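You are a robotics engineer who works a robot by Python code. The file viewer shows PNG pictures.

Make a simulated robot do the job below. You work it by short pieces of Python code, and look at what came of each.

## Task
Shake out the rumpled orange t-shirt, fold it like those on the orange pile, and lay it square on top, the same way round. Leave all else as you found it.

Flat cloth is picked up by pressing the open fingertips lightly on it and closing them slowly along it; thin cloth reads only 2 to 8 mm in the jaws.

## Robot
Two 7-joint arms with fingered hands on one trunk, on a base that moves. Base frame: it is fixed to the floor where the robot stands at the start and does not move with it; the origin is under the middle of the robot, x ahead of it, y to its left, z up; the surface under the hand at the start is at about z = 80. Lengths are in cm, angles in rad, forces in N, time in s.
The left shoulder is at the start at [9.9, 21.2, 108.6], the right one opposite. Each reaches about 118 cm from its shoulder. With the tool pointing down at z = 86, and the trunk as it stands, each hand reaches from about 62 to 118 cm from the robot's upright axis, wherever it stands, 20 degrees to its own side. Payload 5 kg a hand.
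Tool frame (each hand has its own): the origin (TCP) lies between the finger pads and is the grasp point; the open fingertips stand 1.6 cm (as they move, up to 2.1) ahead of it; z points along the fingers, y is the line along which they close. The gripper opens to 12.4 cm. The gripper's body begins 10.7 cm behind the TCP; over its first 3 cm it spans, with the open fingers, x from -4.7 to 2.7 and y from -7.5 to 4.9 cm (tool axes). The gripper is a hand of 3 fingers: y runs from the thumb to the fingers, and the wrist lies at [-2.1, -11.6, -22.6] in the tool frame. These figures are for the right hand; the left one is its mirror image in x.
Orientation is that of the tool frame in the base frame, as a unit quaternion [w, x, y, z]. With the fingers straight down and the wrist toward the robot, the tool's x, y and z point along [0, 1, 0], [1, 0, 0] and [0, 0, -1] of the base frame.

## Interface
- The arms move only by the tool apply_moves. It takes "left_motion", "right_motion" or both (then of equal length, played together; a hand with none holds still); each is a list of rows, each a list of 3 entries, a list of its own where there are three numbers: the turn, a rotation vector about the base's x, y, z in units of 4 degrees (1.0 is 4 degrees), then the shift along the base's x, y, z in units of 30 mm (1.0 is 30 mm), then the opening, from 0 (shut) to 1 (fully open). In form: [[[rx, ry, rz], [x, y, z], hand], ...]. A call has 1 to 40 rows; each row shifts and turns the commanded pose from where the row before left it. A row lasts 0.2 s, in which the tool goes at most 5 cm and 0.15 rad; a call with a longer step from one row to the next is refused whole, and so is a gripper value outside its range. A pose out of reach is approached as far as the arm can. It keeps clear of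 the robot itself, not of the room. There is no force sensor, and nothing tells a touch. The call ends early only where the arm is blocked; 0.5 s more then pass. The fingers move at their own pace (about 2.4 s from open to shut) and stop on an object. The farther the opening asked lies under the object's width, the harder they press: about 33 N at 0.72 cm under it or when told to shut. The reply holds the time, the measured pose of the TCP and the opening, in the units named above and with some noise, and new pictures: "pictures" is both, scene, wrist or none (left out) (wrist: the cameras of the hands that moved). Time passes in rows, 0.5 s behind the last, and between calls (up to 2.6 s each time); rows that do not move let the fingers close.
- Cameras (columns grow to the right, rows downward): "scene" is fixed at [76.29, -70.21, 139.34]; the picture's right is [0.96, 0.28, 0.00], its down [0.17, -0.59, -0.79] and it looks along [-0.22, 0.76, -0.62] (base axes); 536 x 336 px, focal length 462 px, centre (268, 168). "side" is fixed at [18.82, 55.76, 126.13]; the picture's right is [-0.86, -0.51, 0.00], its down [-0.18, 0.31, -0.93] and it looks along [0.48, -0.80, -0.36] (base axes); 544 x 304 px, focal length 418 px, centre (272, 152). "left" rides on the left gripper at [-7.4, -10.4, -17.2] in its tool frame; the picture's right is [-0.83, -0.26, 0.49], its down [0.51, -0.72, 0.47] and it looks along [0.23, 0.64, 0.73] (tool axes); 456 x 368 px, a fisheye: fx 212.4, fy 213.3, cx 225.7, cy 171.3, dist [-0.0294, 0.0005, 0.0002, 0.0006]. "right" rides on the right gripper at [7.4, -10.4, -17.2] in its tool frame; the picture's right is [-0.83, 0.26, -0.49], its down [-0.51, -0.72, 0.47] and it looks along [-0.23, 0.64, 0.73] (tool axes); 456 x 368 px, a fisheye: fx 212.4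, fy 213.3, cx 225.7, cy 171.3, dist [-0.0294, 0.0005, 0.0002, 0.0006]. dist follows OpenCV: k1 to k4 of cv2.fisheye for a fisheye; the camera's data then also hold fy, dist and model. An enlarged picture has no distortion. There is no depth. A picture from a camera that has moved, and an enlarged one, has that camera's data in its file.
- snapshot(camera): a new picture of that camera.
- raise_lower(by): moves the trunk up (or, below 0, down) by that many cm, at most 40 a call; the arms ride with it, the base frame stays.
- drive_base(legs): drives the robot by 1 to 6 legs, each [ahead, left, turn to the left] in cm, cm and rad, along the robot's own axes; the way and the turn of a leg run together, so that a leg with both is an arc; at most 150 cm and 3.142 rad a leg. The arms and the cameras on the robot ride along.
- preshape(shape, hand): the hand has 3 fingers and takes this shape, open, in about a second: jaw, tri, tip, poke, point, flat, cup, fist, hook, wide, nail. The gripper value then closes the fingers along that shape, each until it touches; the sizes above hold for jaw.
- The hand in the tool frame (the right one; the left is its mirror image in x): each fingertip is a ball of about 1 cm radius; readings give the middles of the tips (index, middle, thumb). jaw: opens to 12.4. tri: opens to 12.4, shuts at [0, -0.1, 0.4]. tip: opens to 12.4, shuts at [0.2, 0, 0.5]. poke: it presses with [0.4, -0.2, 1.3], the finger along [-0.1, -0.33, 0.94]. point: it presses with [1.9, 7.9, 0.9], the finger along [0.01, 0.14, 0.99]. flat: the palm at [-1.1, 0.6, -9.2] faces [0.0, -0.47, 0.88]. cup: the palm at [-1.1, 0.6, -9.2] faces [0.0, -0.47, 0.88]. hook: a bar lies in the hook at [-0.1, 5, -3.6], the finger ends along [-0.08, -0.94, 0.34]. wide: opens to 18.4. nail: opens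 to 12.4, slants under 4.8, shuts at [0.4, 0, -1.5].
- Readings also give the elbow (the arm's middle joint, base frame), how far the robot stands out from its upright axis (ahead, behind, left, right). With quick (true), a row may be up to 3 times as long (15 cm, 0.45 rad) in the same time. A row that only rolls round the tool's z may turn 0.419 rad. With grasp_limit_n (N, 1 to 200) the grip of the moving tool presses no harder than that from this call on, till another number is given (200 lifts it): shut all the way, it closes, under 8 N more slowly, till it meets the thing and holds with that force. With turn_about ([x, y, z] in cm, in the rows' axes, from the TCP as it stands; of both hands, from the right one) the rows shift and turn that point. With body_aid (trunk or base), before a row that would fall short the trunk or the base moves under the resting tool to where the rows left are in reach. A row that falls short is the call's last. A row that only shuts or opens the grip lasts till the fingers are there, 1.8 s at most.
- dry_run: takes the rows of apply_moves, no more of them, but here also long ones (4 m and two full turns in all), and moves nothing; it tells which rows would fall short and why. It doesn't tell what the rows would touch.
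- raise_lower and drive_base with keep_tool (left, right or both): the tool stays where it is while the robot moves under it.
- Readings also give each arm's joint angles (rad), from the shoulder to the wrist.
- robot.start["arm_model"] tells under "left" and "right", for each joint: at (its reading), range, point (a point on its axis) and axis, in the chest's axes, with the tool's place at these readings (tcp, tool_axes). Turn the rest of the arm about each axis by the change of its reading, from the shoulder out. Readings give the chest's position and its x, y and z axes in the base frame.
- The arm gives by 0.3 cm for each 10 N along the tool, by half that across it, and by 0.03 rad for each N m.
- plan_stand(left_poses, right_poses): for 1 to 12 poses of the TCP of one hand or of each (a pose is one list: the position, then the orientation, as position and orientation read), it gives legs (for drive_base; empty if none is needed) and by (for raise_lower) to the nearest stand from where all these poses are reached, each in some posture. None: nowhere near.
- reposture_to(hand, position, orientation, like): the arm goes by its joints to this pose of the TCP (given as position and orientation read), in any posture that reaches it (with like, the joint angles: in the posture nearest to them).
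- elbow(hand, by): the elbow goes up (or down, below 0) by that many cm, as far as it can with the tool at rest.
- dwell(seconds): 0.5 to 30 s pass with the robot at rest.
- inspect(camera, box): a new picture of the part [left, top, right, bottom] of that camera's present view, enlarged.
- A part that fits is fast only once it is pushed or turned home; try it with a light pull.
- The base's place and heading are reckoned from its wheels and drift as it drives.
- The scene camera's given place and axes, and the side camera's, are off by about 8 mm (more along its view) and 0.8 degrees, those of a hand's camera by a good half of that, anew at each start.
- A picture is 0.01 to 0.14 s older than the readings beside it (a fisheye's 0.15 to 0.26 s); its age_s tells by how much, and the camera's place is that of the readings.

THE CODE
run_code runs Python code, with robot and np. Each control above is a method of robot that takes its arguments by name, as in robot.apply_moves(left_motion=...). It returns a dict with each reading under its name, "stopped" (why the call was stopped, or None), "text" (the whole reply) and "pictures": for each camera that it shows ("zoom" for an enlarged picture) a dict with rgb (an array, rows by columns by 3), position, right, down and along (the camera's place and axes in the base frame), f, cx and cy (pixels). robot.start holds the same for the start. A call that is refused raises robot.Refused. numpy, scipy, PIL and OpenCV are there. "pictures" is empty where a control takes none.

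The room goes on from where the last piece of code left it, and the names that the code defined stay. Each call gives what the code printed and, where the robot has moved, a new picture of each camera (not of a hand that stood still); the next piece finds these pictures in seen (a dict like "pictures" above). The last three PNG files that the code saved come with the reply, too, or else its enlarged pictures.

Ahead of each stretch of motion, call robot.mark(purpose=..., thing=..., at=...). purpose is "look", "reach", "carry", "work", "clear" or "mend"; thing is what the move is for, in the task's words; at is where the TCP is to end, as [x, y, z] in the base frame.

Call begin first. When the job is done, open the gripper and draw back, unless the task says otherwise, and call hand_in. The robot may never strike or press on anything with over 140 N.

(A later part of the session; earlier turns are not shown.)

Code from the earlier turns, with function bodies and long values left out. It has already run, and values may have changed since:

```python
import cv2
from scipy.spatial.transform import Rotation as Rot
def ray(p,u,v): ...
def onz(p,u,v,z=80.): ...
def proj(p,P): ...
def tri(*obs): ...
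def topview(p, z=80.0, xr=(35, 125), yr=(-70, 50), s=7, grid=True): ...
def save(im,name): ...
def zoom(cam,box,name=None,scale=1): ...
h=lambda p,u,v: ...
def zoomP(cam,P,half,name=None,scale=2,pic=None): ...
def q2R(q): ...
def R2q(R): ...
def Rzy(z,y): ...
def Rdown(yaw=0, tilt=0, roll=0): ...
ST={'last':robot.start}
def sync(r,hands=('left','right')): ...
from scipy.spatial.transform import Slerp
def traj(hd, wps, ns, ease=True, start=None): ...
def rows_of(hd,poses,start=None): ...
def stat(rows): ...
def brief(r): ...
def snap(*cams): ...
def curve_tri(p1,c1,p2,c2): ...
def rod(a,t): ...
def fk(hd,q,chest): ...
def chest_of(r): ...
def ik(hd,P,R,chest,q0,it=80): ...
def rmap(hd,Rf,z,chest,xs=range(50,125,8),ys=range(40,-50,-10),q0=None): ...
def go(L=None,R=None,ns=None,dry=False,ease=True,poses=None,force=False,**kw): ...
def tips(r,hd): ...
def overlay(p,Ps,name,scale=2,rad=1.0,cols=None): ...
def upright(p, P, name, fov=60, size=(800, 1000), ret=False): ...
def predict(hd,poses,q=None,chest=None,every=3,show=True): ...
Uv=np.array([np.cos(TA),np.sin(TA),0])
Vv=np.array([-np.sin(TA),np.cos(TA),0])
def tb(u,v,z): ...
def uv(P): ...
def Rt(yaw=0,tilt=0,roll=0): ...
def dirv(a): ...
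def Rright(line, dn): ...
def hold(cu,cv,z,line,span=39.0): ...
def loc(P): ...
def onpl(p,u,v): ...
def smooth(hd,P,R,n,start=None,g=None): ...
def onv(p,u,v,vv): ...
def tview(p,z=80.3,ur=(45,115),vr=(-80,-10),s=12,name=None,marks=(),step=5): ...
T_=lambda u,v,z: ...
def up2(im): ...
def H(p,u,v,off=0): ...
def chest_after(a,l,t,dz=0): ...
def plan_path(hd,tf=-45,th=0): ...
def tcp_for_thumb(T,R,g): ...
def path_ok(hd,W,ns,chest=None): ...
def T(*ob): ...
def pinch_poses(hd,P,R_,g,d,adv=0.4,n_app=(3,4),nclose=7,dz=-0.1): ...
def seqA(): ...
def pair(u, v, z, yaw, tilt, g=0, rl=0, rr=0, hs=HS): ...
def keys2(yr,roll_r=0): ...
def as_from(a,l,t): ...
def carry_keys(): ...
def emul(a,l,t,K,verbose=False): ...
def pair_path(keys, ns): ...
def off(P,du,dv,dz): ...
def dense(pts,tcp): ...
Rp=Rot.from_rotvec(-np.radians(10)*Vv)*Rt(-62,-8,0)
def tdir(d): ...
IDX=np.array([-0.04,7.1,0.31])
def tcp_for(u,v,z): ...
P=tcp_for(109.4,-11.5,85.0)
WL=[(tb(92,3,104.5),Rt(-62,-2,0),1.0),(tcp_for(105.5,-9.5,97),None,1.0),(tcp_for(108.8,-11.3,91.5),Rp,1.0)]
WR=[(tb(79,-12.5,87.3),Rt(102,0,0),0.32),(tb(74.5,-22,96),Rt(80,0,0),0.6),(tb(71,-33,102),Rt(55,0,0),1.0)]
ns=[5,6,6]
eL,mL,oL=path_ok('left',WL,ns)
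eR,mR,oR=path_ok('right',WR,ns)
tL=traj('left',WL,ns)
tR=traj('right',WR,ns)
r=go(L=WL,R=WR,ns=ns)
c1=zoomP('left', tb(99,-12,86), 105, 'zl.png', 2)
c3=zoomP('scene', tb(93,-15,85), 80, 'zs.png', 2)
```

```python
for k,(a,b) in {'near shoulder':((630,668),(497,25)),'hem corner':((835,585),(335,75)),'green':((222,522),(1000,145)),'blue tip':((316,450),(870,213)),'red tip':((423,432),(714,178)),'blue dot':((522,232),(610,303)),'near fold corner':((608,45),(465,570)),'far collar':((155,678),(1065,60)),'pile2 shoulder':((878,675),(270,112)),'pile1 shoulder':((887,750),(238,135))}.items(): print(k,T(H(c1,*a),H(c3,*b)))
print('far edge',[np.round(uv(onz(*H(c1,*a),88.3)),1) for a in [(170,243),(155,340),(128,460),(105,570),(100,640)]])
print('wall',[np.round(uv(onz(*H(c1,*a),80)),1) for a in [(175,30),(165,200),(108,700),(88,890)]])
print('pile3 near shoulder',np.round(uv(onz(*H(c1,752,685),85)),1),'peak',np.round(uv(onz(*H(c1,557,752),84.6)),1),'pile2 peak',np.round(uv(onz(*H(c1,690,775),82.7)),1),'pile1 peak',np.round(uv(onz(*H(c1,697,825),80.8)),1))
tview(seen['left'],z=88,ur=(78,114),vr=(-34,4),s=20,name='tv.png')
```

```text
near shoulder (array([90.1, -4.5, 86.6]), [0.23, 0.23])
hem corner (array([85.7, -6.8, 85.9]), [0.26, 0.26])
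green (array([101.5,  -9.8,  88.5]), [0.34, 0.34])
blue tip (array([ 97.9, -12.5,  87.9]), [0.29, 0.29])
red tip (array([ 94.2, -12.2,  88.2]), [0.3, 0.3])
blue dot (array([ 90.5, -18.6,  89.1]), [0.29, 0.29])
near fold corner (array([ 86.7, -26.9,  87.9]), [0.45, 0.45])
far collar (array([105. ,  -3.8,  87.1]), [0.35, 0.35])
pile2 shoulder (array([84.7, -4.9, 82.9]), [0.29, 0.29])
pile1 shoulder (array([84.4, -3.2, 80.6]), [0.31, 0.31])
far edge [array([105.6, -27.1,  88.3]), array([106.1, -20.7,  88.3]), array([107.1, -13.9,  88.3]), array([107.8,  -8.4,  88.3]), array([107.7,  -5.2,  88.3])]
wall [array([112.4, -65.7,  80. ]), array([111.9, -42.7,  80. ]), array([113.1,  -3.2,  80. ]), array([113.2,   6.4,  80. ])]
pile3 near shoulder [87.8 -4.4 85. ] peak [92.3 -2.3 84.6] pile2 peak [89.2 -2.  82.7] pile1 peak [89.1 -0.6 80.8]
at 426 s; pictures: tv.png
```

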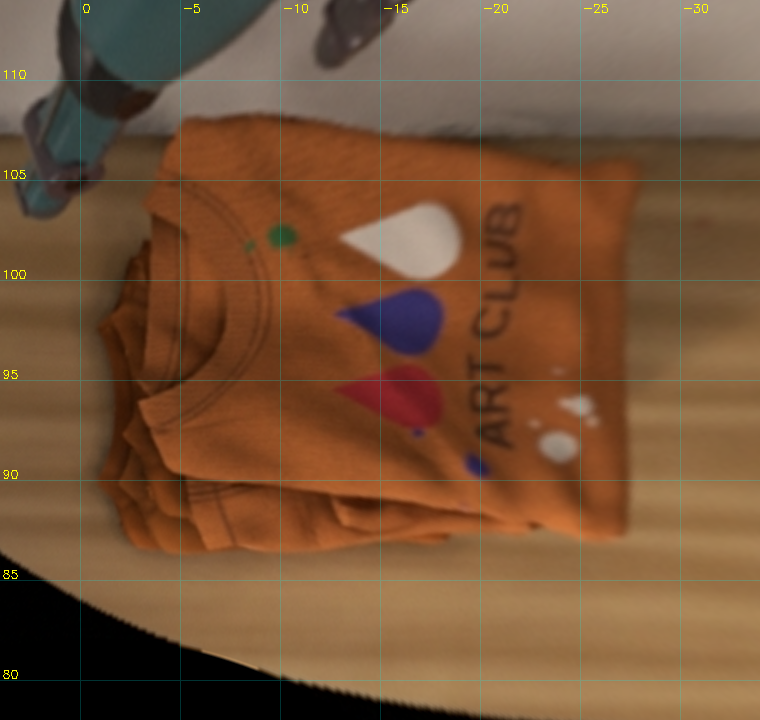

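```python
W=[(tcp_for(109.5,-10.5,88.5),None,None),(tcp_for(109.1,-10.3,86.7),None,None),(tcp_for(105.6,-8.8,86.7),None,None)]
robot.mark(purpose='mend',thing='square the folded orange t-shirt with the pile',at=[float(x) for x in W[-1][0]])
r=go(L=W,ns=[3,2,7])
print('tips L',np.round([uv(t) for t in tips(r,'left')],1))
d1=zoomP('left', tb(97,-12,86), 125, 'zl.png', 2)
d3=zoomP('scene', tb(93,-15,85), 80, 'zs.png', 2)
tview(robot.snapshot(camera='left')['pictures']['left'],z=88,ur=(78,114),vr=(-34,4),s=20,name='tv.png')
```

```text
{'left': (12, 1.33, 0.0)}
t 429.2 stopped None
  left [101.88   8.16  87.19] z [ 0.1   0.13 -0.99] y [ 0.57 -0.82 -0.05] gap 11.62 q [ 1.67  0.97 -1.19  1.3   1.59 -0.99 -0.7 ] elb [ 52.64  29.41 111.72]
  right [ 74.33 -25.31 101.95] z [-0. -0. -1.] y [ 0.49  0.87 -0.  ] gap 11.91 q [ 2.13  0.65 -1.58  2.02  1.48 -0.95  0.24] elb [ 53.77 -77.34 124.2 ]
tips L [[105.6  -8.7  86.5]
 [102.5  -2.1  93.1]
 [ 98.5   4.   87.4]]
at 430 s; pictures: scene, left, side, zl.png, zs.png, tv.png
```

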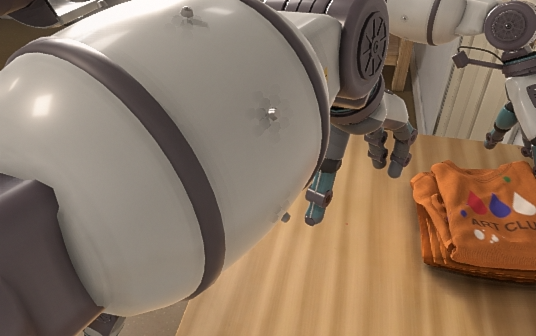

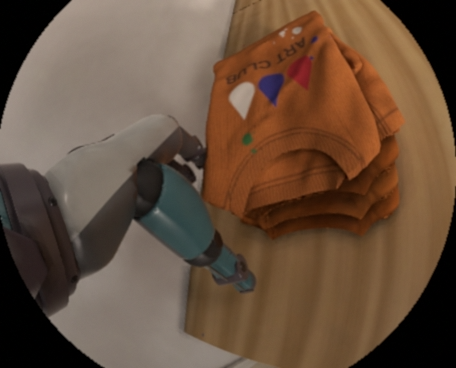

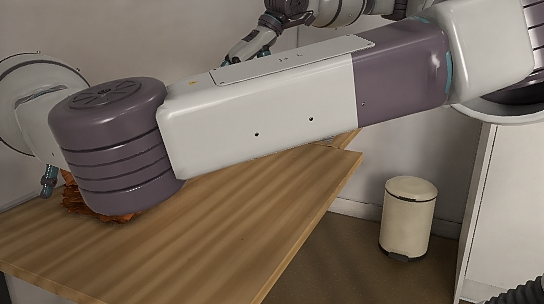

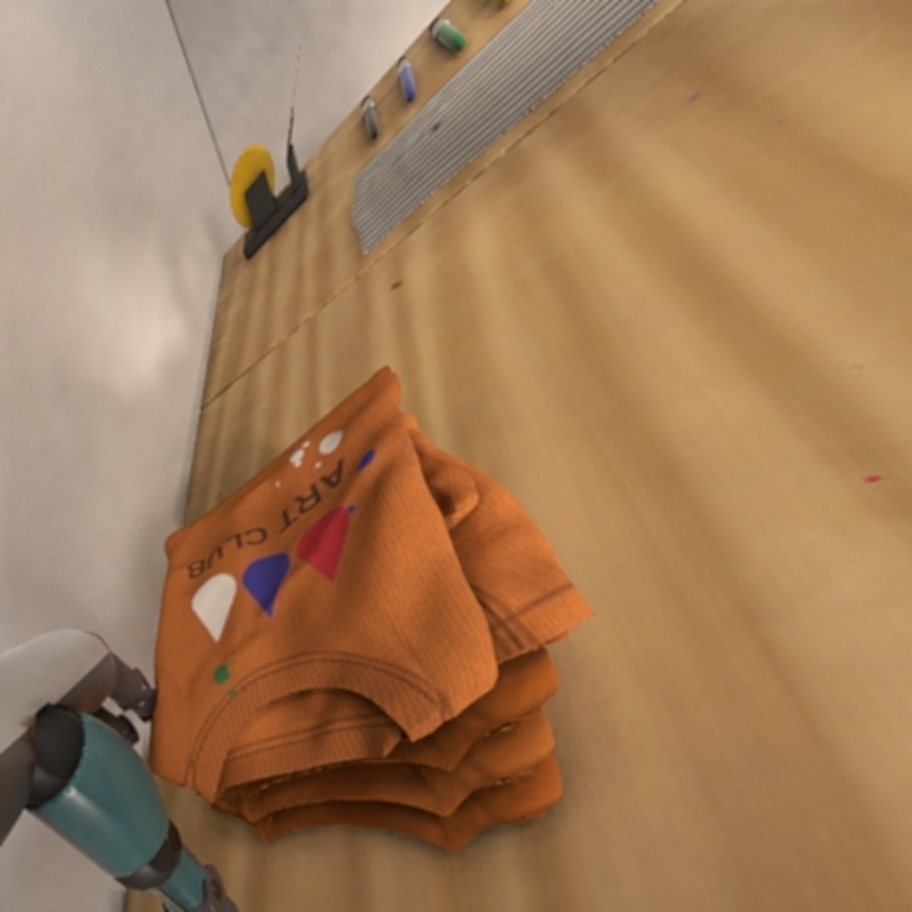

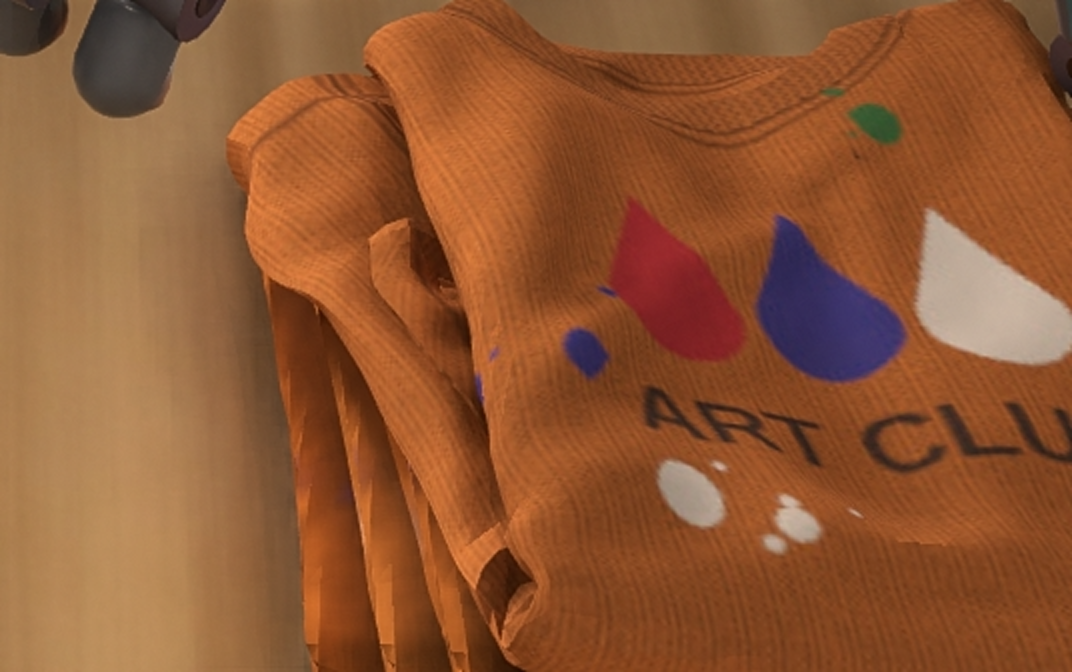

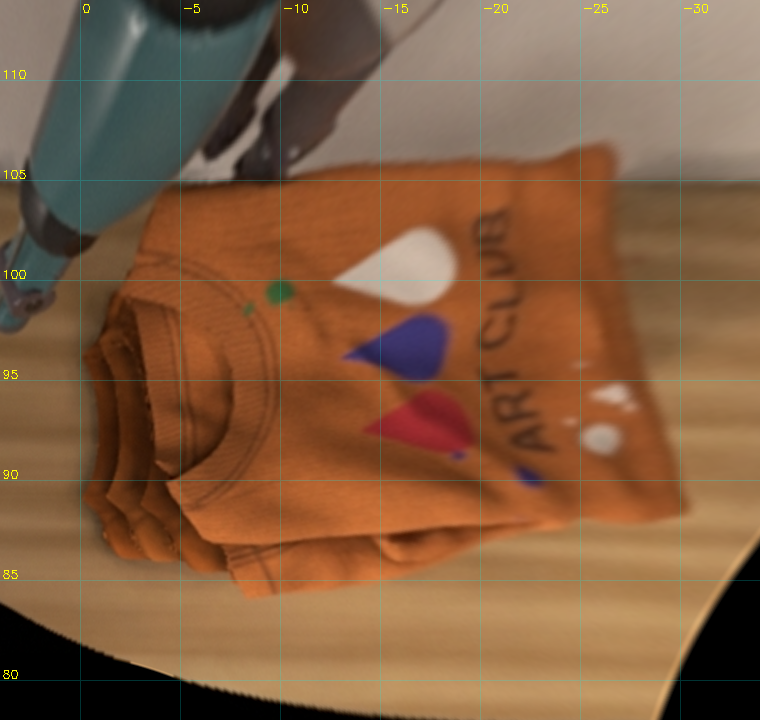

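```python
for k,(a,b) in {'near shoulder':((497,680),(365,50)),'hem corner':((594,613),(228,145)),'green':((221,675),(876,123)),'blue tip':((270,615),(779,215)),'red tip':((333,580),(630,198)),'blue dot':((366,461),(586,352)),'near fold corner':((388,367),(505,655)),'far collar':((190,785),(903,12)),'far shoulder':((150,765),(1005,3))}.items(): print(k,T(H(d1,*a),H(d3,*b)))
print('pile3 near shoulder',np.round(uv(onz(*H(d1,556,688),85)),1),'peak',np.round(uv(onz(*H(d1,451,771),84.6)),1),'pile2 peak',np.round(uv(onz(*H(d1,450,816),82.7)),1),'pile1 peak',np.round(uv(onz(*H(d1,456,852),80.8)),1))
e3=zoomP('scene', tb(93,-21,84), 72, 'zs.png', 2)
e2=zoomP('right', tb(92,-13,85), 50, 'zr.png', 2)
e1=zoomP('left', tb(94,-4,85), 100, 'zl.png', 2)
```

```text
near shoulder (array([86.4, -6.8, 86.9]), [0.36, 0.36])
hem corner (array([82.9, -9.8, 85.4]), [0.37, 0.37])
green (array([98.6, -9.3, 88.5]), [0.34, 0.34])
blue tip (array([ 95.7, -13. ,  88. ]), [0.36, 0.36])
red tip (array([ 92. , -13.5,  88.4]), [0.36, 0.36])
blue dot (array([ 89.7, -20.4,  89.1]), [0.33, 0.33])
near fold corner (array([ 87.5, -29.3,  88.1]), [0.76, 0.76])
far collar (array([100.8,  -2.9,  87.6]), [0.29, 0.29])
far shoulder (array([102.8,  -3.9,  89. ]), [0.37, 0.37])
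pile3 near shoulder [84.8 -7.  85. ] peak [88.7 -3.8 84.6] pile2 peak [89.1 -2.1 82.7] pile1 peak [89.1 -0.6 80.8]
at 430 s; pictures: zs.png, zr.png, zl.png
```

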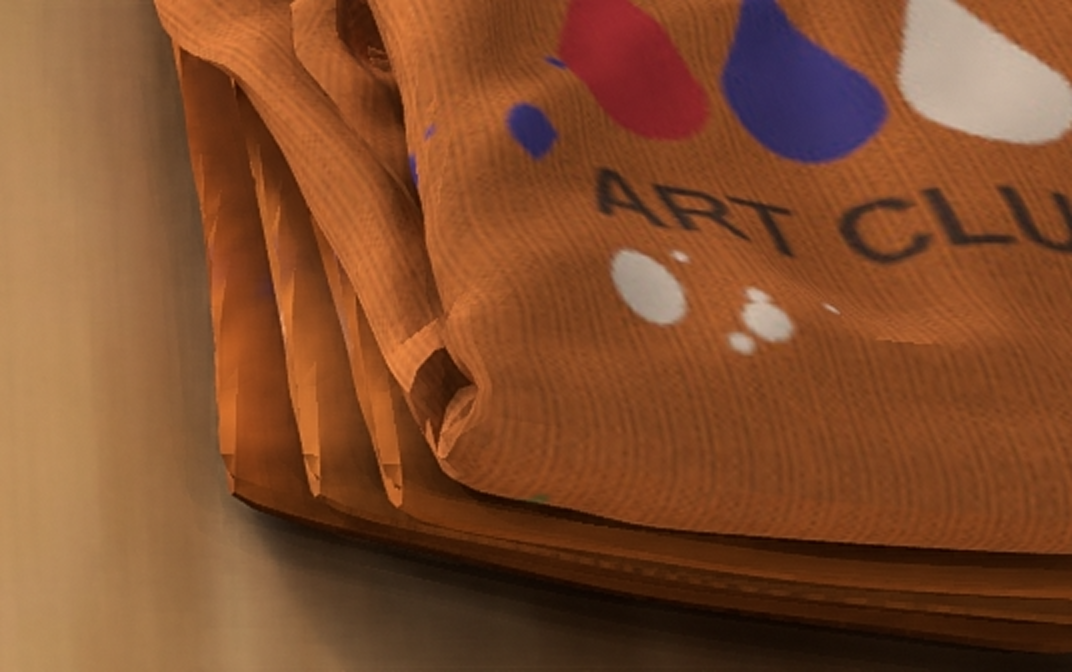

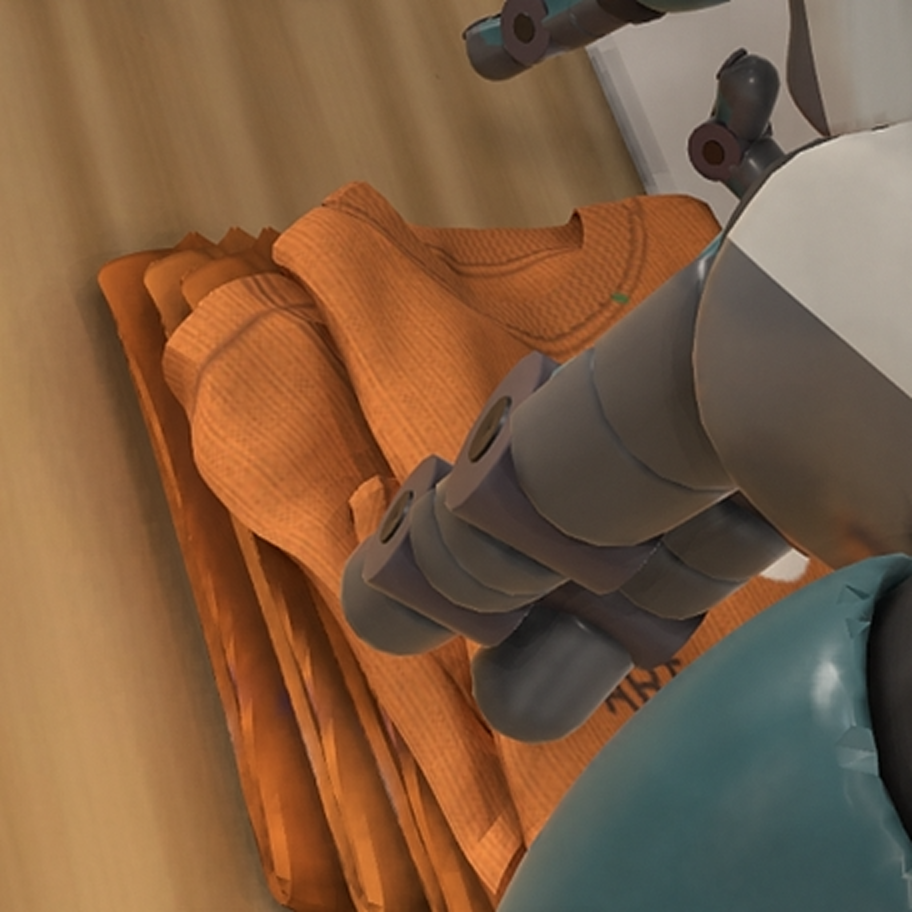

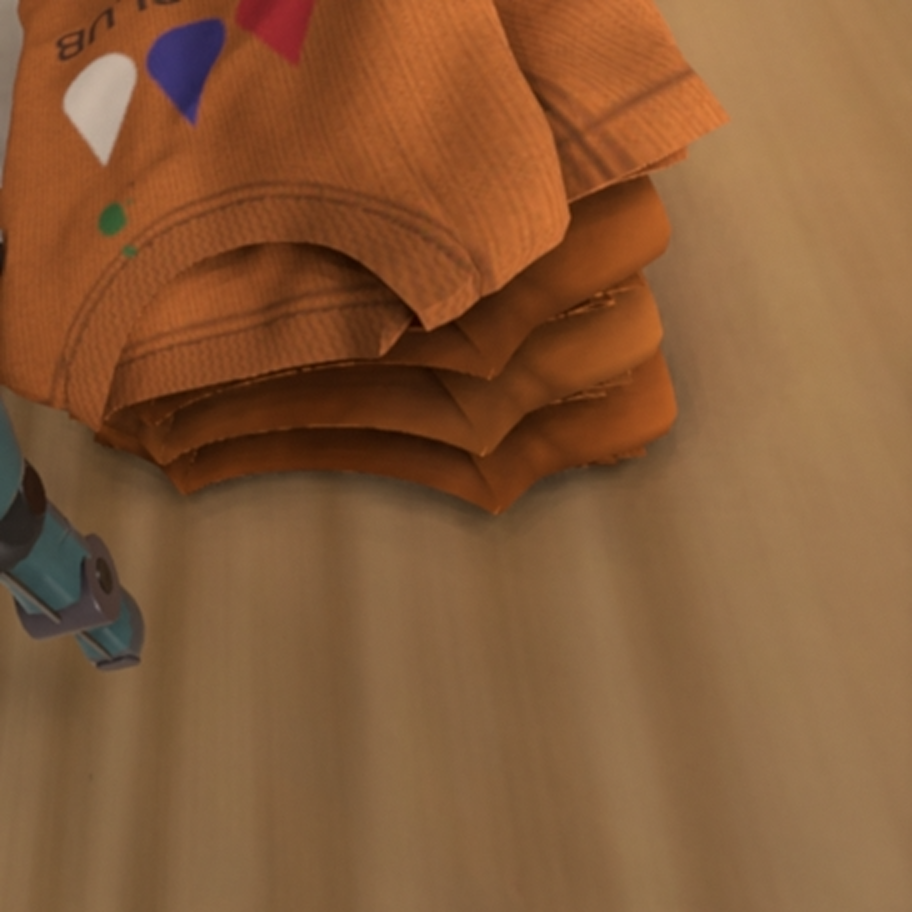

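```python
s0=robot.start['pictures']['scene']; s1=robot.snapshot(camera='scene')['pictures']['scene']
box=(400,140,536,300)
def crop(p): return cv2.resize(np.ascontiguousarray(p['rgb'][box[1]:box[3],box[0]:box[2]]),None,fx=5,fy=5,interpolation=cv2.INTER_CUBIC)
save(np.hstack([crop(s0),crop(s1)]),'cmp.png')
print('fold corners',[np.round(uv(onz(*H(e3,*a),z)),1) for a,z in [((233,493),80.3),((318,495),82.4),((400,503),84.5)]])
for k,(a,b) in {'p1':((233,493),(283,900)),}.items(): print(k,T(H(e3,*a),H(e2,*b)))
print('fold edge',[np.round(uv(onz(*H(e3,*a),z)),1) for a,z in [((1060,652),80.3),((1060,622),82.5),((1060,596),84.6),((1060,552),87.2)]])
print('near edge p3',[np.round(uv(onz(*H(e3,*a),85)),1) for a in [(385,470),(325,255)]],'p2',[np.round(uv(onz(*H(e3,*a),82.9)),1) for a in [(303,470),(235,100)]],'p1',[np.round(uv(onz(*H(e3,*a),80.8)),1) for a in [(220,460),(180,70)]])
print('peaks',[np.round(uv(onz(*H(e1,*a),z)),1) for a,z in [((490,378),84.8),((160,425),84.8),((483,456),82.7),((163,463),82.7),((497,513),80.6),((185,492),80.6)]])
```

```text
fold corners [array([ 84.8, -23.7,  80.3]), array([ 86. , -25.3,  82.4]), array([ 87. , -27.2,  84.5])]
p1 (array([ 84.8, -24.3,  81.4]), [0.3, 0.3])
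fold edge [array([101.6, -25. ,  80.3]), array([100.5, -26.1,  82.5]), array([ 99.5, -27.4,  84.6]), array([ 98.4, -28.6,  87.2])]
near edge p3 [array([ 86.6, -26.8,  85. ]), array([ 86. , -20.7,  85. ])] p2 [array([ 85.6, -25.1,  82.9]), array([ 85.1, -13.6,  82.9])] p1 [array([ 84.5, -23.2,  80.8]), array([ 84.5, -10.4,  80.8])]
peaks [array([88.8, -3.8, 84.8]), array([98.6, -2.7, 84.8]), array([89.3, -2. , 82.7]), array([99.5, -1.6, 82.7]), array([89.2, -0.6, 80.6]), array([99.5, -0.7, 80.6])]
at 430 s; pictures: cmp.png
```

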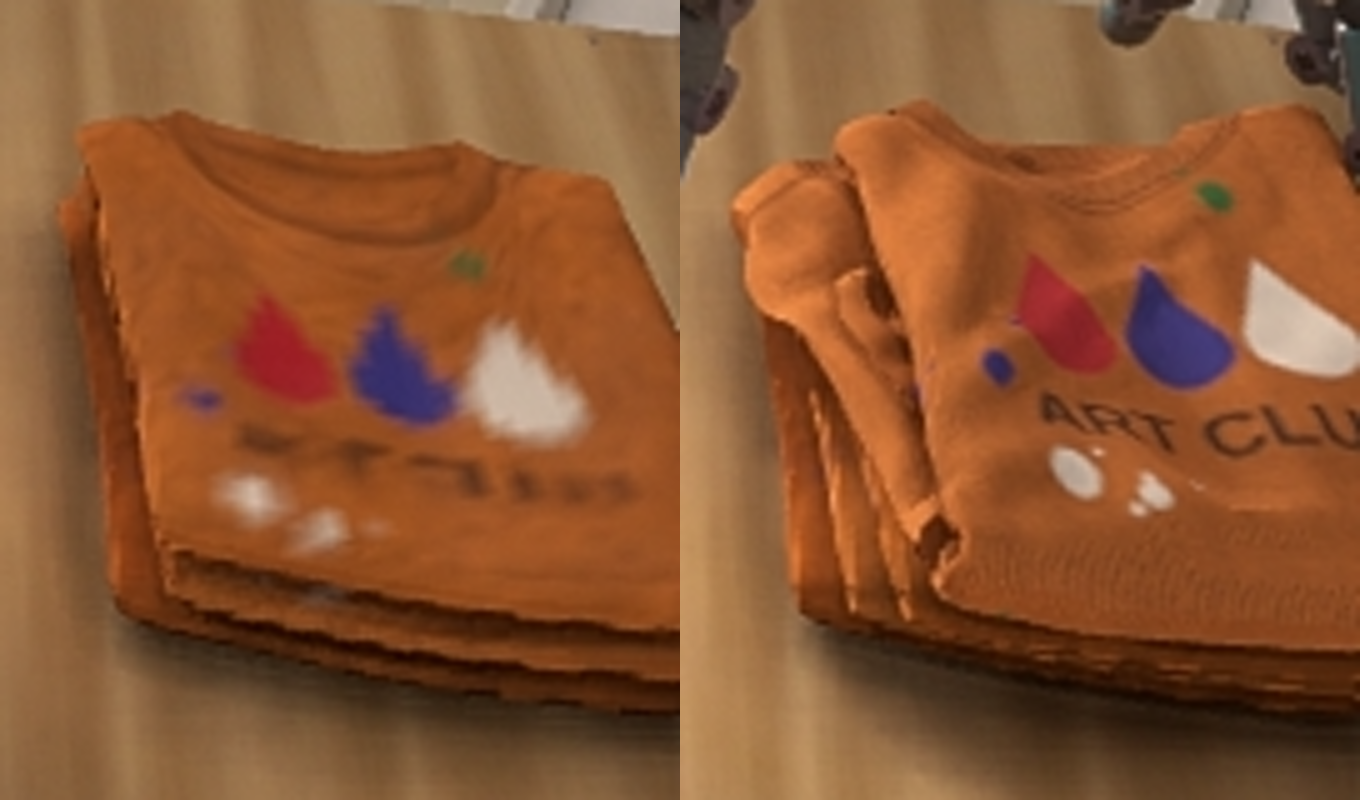

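```python
print('pile3 at start',[np.round(uv(onz(s0,400+a/5,140+b/5,84.5)),1) for a,b in [(165,552),(420,600),(675,632)]])
print('pile3 now',[np.round(uv(onz(s1,400+a/5,140+b/5,84.5)),1) for a,b in [(230,618)]])
WL=[(tcp_for(107.6,-8.5,88.2),None,None),(tcp_for(106.5,-6,96),None,None),(tb(92,4,103.5),Rt(-55,-2,0),None),(tb(83,7,106),Rt(-48,0,0),None)]
WR=[(tb(75,-34,100.8),Rt(46,0,0),0.96),(tb(84,-35.5,97.5),Rt(27,0,0),0.88),(tb(93.5,-35,91.5),Rt(6,0,0),0.8),(tb(96.3,-33,86.5),Rt(-4,0,0),0.76)]
ns=[3,4,6,5]
eL,mL,oL=path_ok('left',WL,ns); eR,mR,oR=path_ok('right',WR,ns)
print(eL,np.round(mL,2),np.round(oL[-1][2][3]),np.round(uv(oL[-1][2][5]))); print(eR,np.round(mR,2),np.round(oR[-1][2][3]),np.round(uv(oR[-1][2][5])))
tL=traj('left',WL,ns); tR=traj('right',WR,ns)
print('gap',min(np.linalg.norm(dense(oL[i][2][3:],tL[i][0])[:,None]-dense(oR[i][2][3:],tR[i][0])[None],axis=2).min() for i in range(len(tL))))
for i in range(6,len(tR),2):
    p,R_,g=tR[i]; print(i,np.round(uv(p+R_.apply([0.9,1+6.1*g,0.45])),1),np.round(uv(p+R_.apply([0,-1.1-6.1*g,0.3])),1))
print(go(L=WL+[(None,None,None)],R=WR+[(tb(95.1,-26.9,86.5),None,None)],ns=ns+[9],dry=True))
```

```text
pile3 at start [array([ 85.3, -24.8,  84.5]), array([ 92.8, -25.4,  84.5]), array([100.2, -25.4,  84.5])]
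pile3 now [array([ 87. , -27.2,  84.5])]
0.0018017438112369086 [1.17 1.09 1.38 0.68 1.09 0.79 2.27] [ 34.  41. 121.] [ 77.  17. 129.]
0.0018278582658163148 [0.84 0.66 0.87 0.49 1.43 0.91 1.81] [ 62. -61. 117.] [ 85. -34. 109.]
gap 39.168057005626075
6 [ 89.3 -31.8  97. ] [ 78.2 -38.4  97.2]
8 [ 93.3 -32.7  95.1] [ 81.8 -37.8  95.3]
10 [ 96.8 -33.2  93.1] [ 85.2 -36.8  93.2]
12 [ 99.3 -33.5  91. ] [ 87.6 -35.6  91.2]
14 [100.8 -33.   88.6] [ 89.2 -34.3  88.7]
16 [101.8 -32.5  86.4] [ 90.4 -33.   86.6]
{'left': (27, 2.6, 0.032), 'right': (27, 2.65, 0.083)}
every row is in reach
True
at 430 s; pictures: scene, side
```

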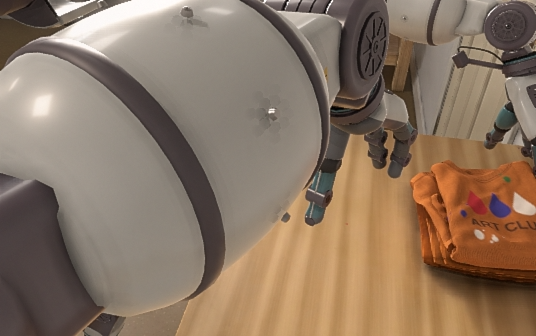

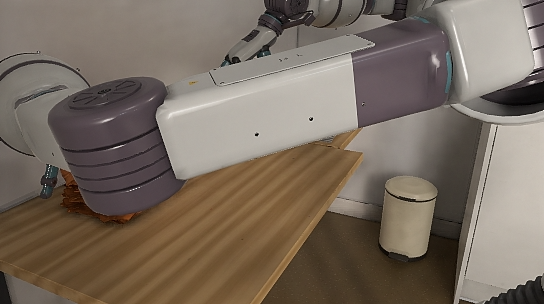

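```python
WL[2]=(tb(93,2.5,103.5),Rt(-55,-2,0),None); WL[3]=(tb(85,5,106),Rt(-48,0,0),None)
robot.mark(purpose='mend',thing='square the folded orange t-shirt and the shirt under it with the pile',at=[float(x) for x in tb(95.2,-27.5,86.5)])
r=go(L=WL+[(None,None,None)],R=WR+[(tb(95.2,-27.5,86.5),None,None)],ns=ns+[9])
print('tips R',np.round([uv(t) for t in tips(r,'right')],1))
f1=zoomP('left', tb(94,-12,85), 62, 'zl.png', 2)
f2=zoomP('right', tb(94,-18,85), 120, 'zr.png', 2)
tview(robot.snapshot(camera='left')['pictures']['left'],z=88,ur=(78,114),vr=(-34,4),s=20,name='tv.png')
print('peaks px',np.round(proj(f1,np.array([tb(89.2,-0.6,80.6),tb(89.3,-2,82.7)]))*2))
```

```text
{'left': (27, 2.49, 0.032), 'right': (27, 2.65, 0.083)}
t 435.7 stopped None
  left [ 83.98  13.74 105.81] z [ 0.  0. -1.] y [ 0.74 -0.67 -0.  ] gap 11.74 q [ 1.76  1.41 -1.09  1.8   1.73 -1.13 -0.28] elb [ 37.04  40.12 120.8 ]
  right [ 97.46 -17.54  86.45] z [-0.  0. -1.] y [ 1.    0.04 -0.  ] gap 9.08 q [ 1.97  0.18 -1.7   1.37  0.89 -1.13  1.25] elb [ 63.27 -57.11 116.41]
tips R [[100.8 -27.   85.9]
 [100.7 -29.4  85.9]
 [ 89.3 -27.1  86.2]]
peaks px [[495. 859.]
 [483. 796.]]
at 439 s; pictures: scene, right, left, side, zl.png, zr.png, tv.png
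```

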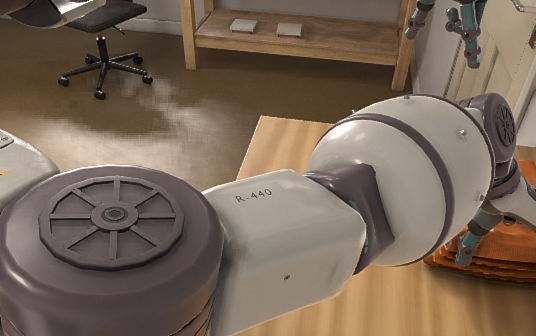

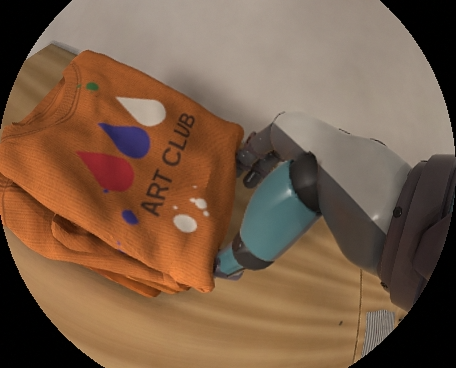

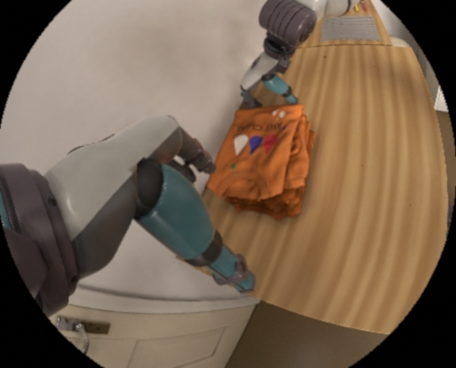

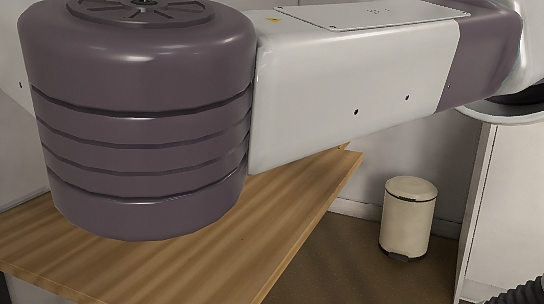

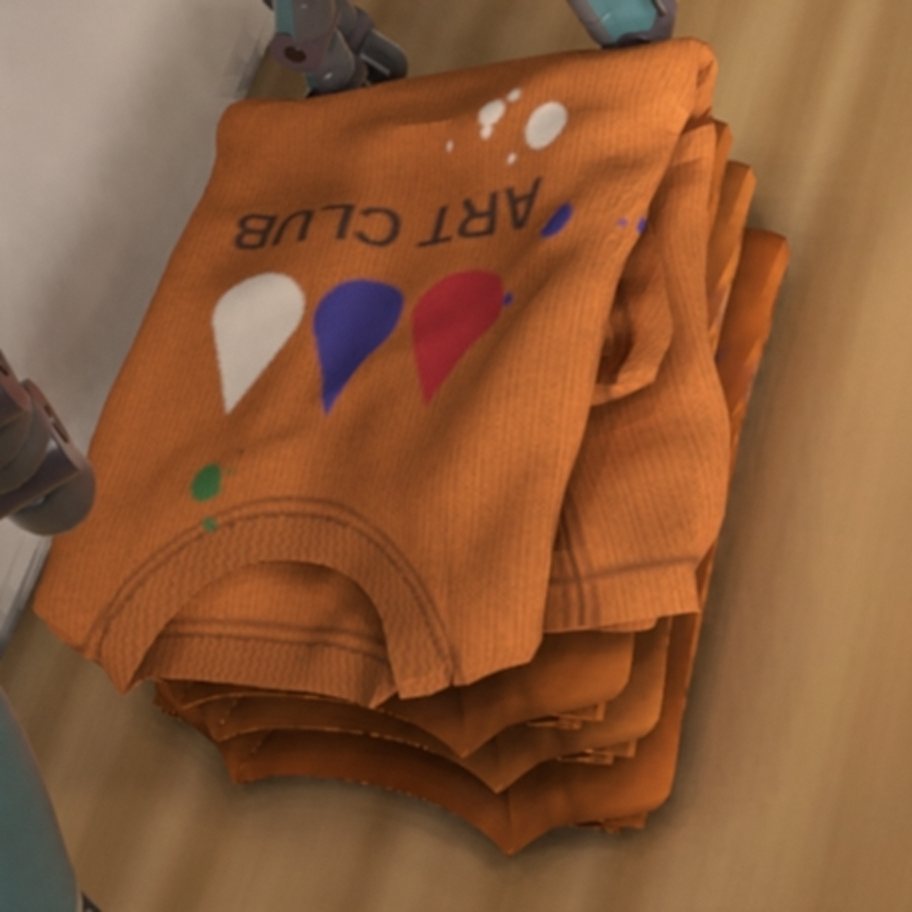

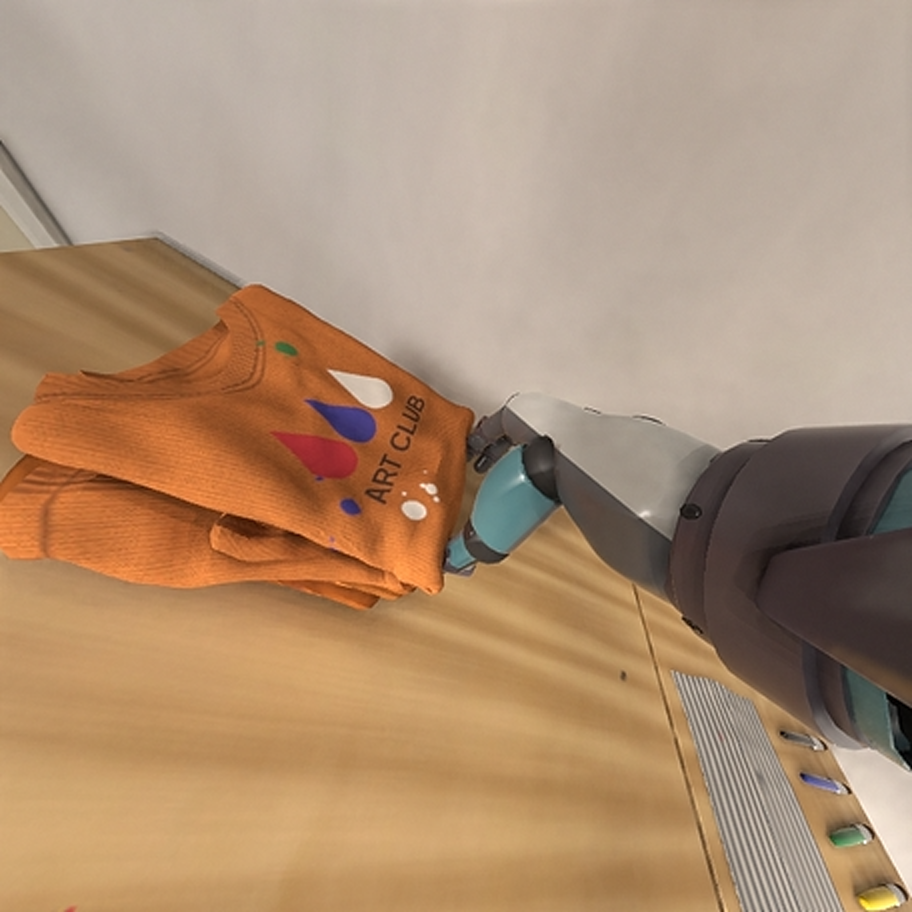

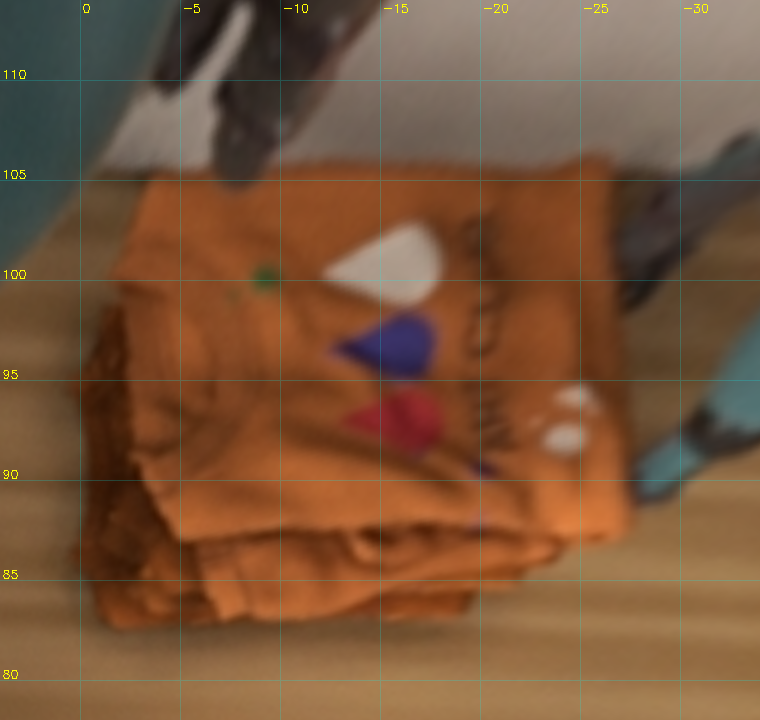

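```python
print('peaks',[np.round(uv(onz(*H(f1,*a),z)),1) for a,z in [((465,757),84.8),((183,710),84.8),((498,793),82.7),((217,740),82.7),((513,854),80.6),((238,782),80.6)]])
print('shoulders',[np.round(uv(onz(*H(f1,*a),z)),1) for a,z in [((627,688),85),((657,717),82.9),((668,797),80.8)]])
print('fold corners',[np.round(uv(onz(*H(f1,*a),z)),1) for a,z in [((728,125),85),((752,168),82.9),((787,240),80.8)]])
for k,(a,b) in {'near shoulder':((538,657),(12,435)),'green':((206,482),(286,348)),'blue tip':((327,414),(307,402)),'red tip':((427,405),(272,431)),'blue dot':((556,220),(351,507)),'near fold':((705,45),(440,588)),'far fold':((222,110),(470,410)),'far shoulder':((35,607),(250,286)),'near peak':((402,697),(47,374)),'far peak':((125,692),(216,312))}.items(): print(k,T(H(f1,*a),H(f2,*b)))
print('hem corner',np.round(uv(onz(*H(f1,697,612),85.5)),1))
```

```text
peaks [array([89.3, -2.5, 84.8]), array([99.6, -1.9, 84.8]), array([88.9, -2.2, 82.7]), array([99.2, -1.7, 82.7]), array([88.7, -0.9, 80.6]), array([99.1, -0.9, 80.6])]
shoulders [array([85.1, -5.5, 85. ]), array([84.8, -5.5, 82.9]), array([84.5, -3.7, 80.8])]
fold corners [array([ 86.8, -26.2,  85. ]), array([ 86.3, -26. ,  82.9]), array([ 85.2, -24.5,  80.8])]
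near shoulder (array([87.5, -5.1, 87.3]), [0.46, 0.46])
green (array([99.5, -8.9, 88.6]), [0.14, 0.14])
blue tip (array([ 96.5, -12.3,  87.6]), [0.11, 0.11])
red tip (array([ 92.6, -12.5,  88.3]), [0.18, 0.18])
blue dot (array([ 89.9, -19.1,  89. ]), [0.08, 0.08])
near fold (array([ 87.4, -27.1,  87.8]), [0.14, 0.14])
far fold (array([105.6, -25.4,  88.6]), [0.01, 0.01])
far shoulder (array([103.9,  -3.2,  88.8]), [0.13, 0.13])
near peak (array([90.8, -3.1, 87.5]), [0.21, 0.21])
far peak (array([101.4,  -1.8,  86.2]), [0.2, 0.2])
hem corner [83.6 -7.9 85.5]
at 439 s; pictures: none, as the robot has not moved
```

```python
WR=[(tb(95,-31.5,87.2),None,0.8),(tb(88,-37,96),Rt(3,0,0),0.95),(tb(74,-41,102),Rt(14,0,0),1.0)]
ns=[4,5,7]
eR,mR,oR=path_ok('right',WR,ns); print(eR,np.round(mR,2),np.round(oR[-1][2][3]))
assert eR<0.05 and min(o[2][3][1] for o in oR)>-92
robot.mark(purpose='clear',thing='folded orange t-shirt on the pile',at=[float(x) for x in WR[-1][0]])
r=go(R=WR,ns=ns)
g1=zoomP('left', tb(94,-12,85), 62, 'zl.png', 2)
g2=zoomP('right', tb(94,-14,85), 55, 'zr.png', 2)
s1=robot.snapshot(camera='scene')['pictures']['scene']
save(np.hstack([crop(s0),crop(s1)]),'cmp.png')
```

```text
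0.0019768660504188374 [0.8  0.59 0.86 0.41 1.77 0.82 1.75] [ 51. -80. 126.]
{'right': (16, 3.04, 0.027)}
t 444.2 stopped None
  left [ 83.98  13.74 105.76] z [-0.  0. -1.] y [ 0.74 -0.67 -0.  ] gap 11.74 q [ 1.76  1.41 -1.09  1.8   1.73 -1.13 -0.28] elb [ 36.76  40.15 120.63]
  right [ 77.78 -33.15 102.05] z [ 0.   -0.01 -1.  ] y [ 0.94  0.34 -0.  ] gap 12.1 q [ 2.16  0.72 -1.62  2.11  1.09 -1.19  1.04] elb [ 51.36 -80.24 125.54]
at 448 s; pictures: scene, right, side, zl.png, zr.png, cmp.png
```

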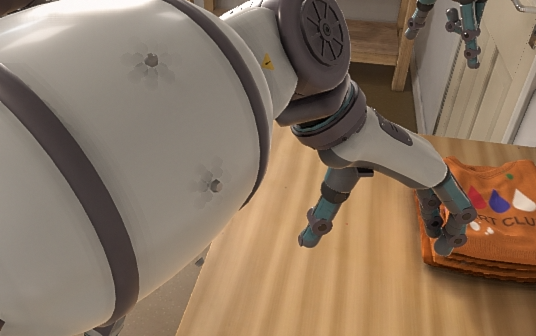

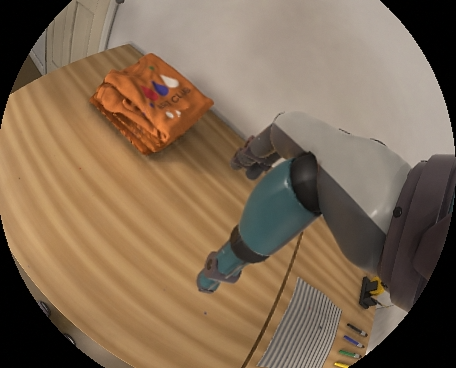

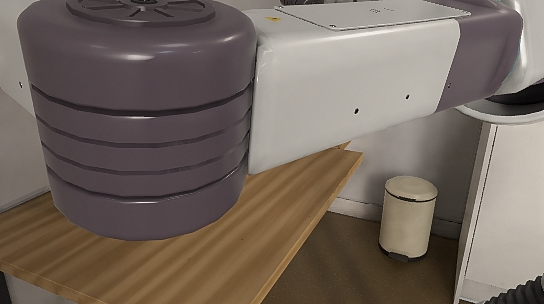

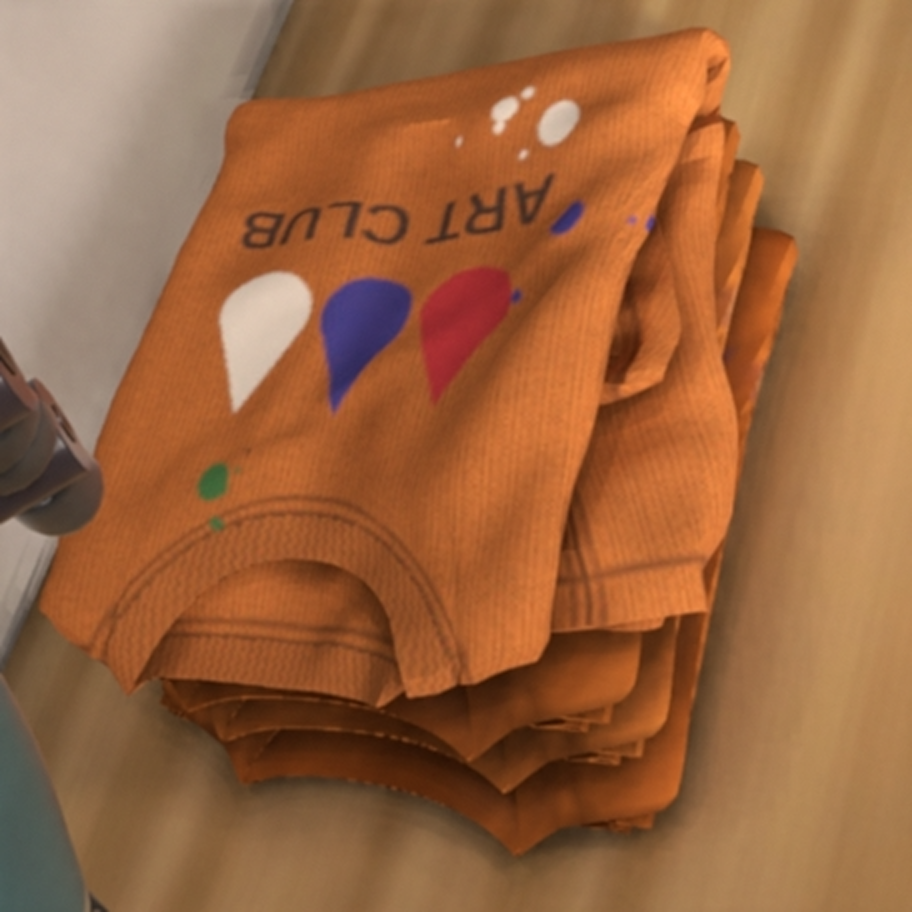

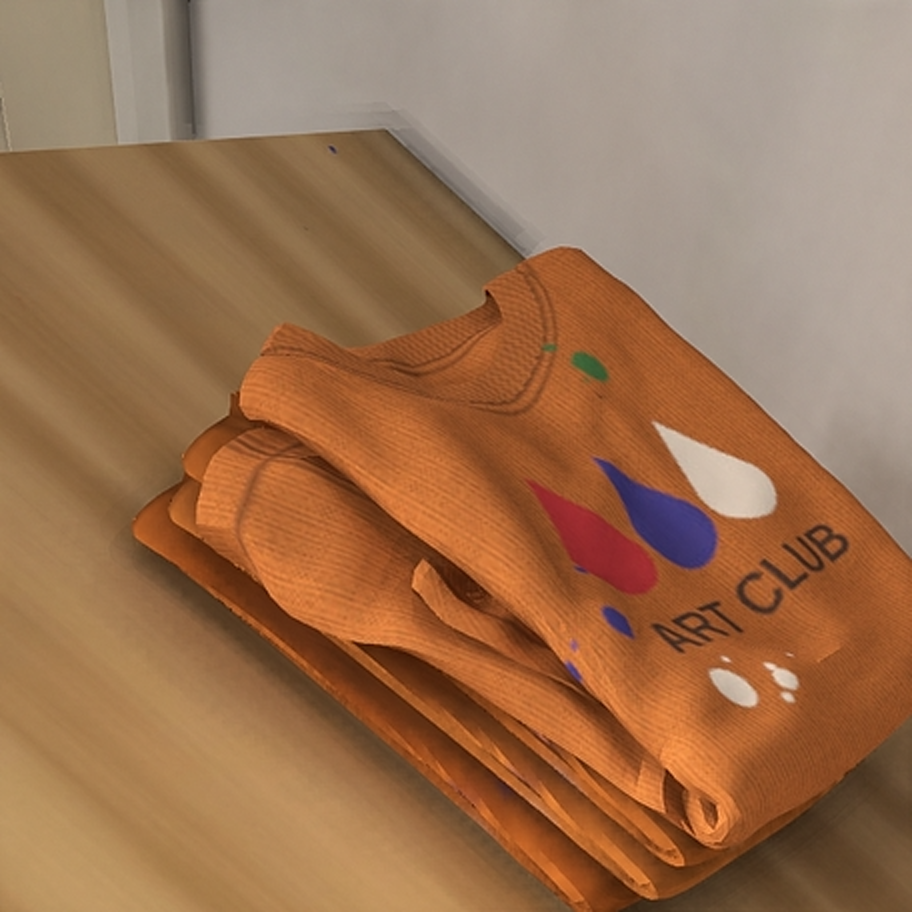

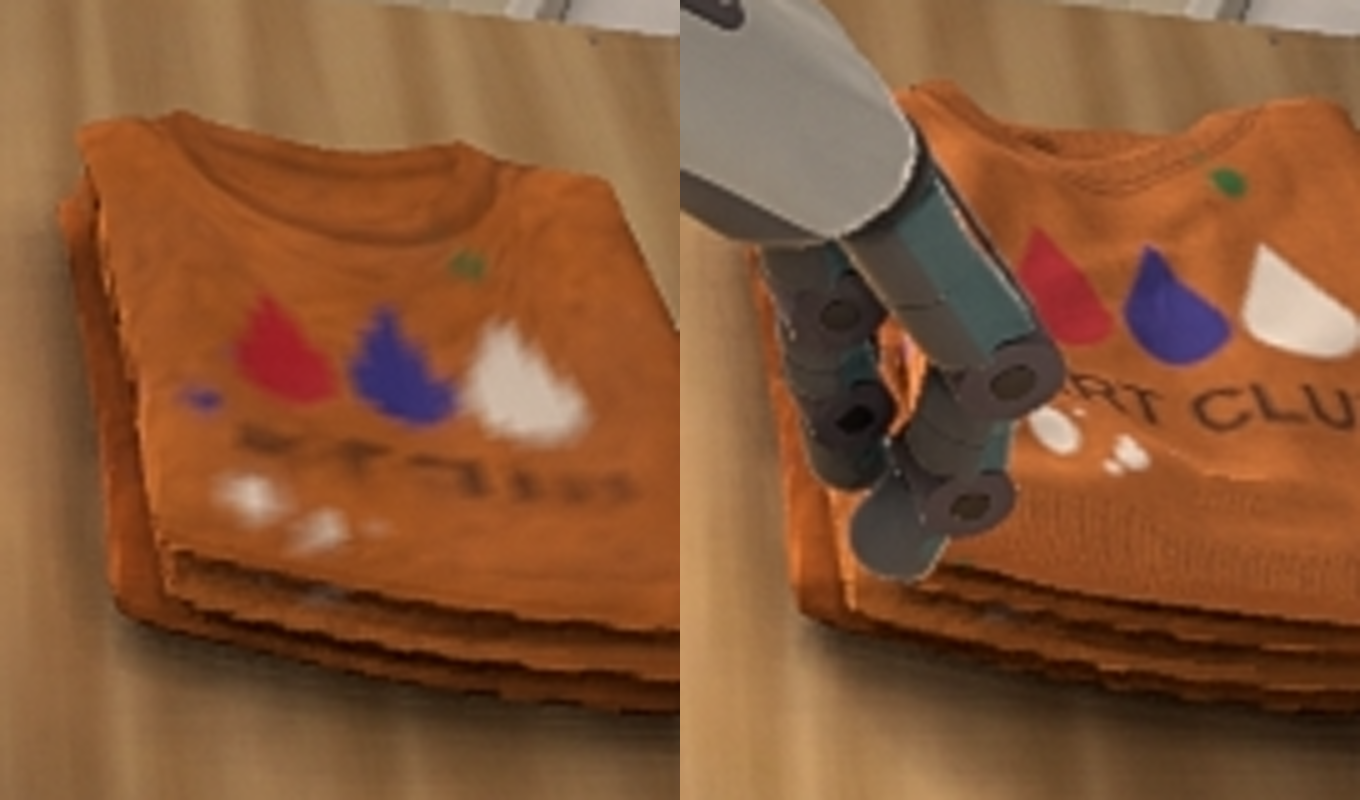

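Request:
hand_in()

```text
Handed in.
```

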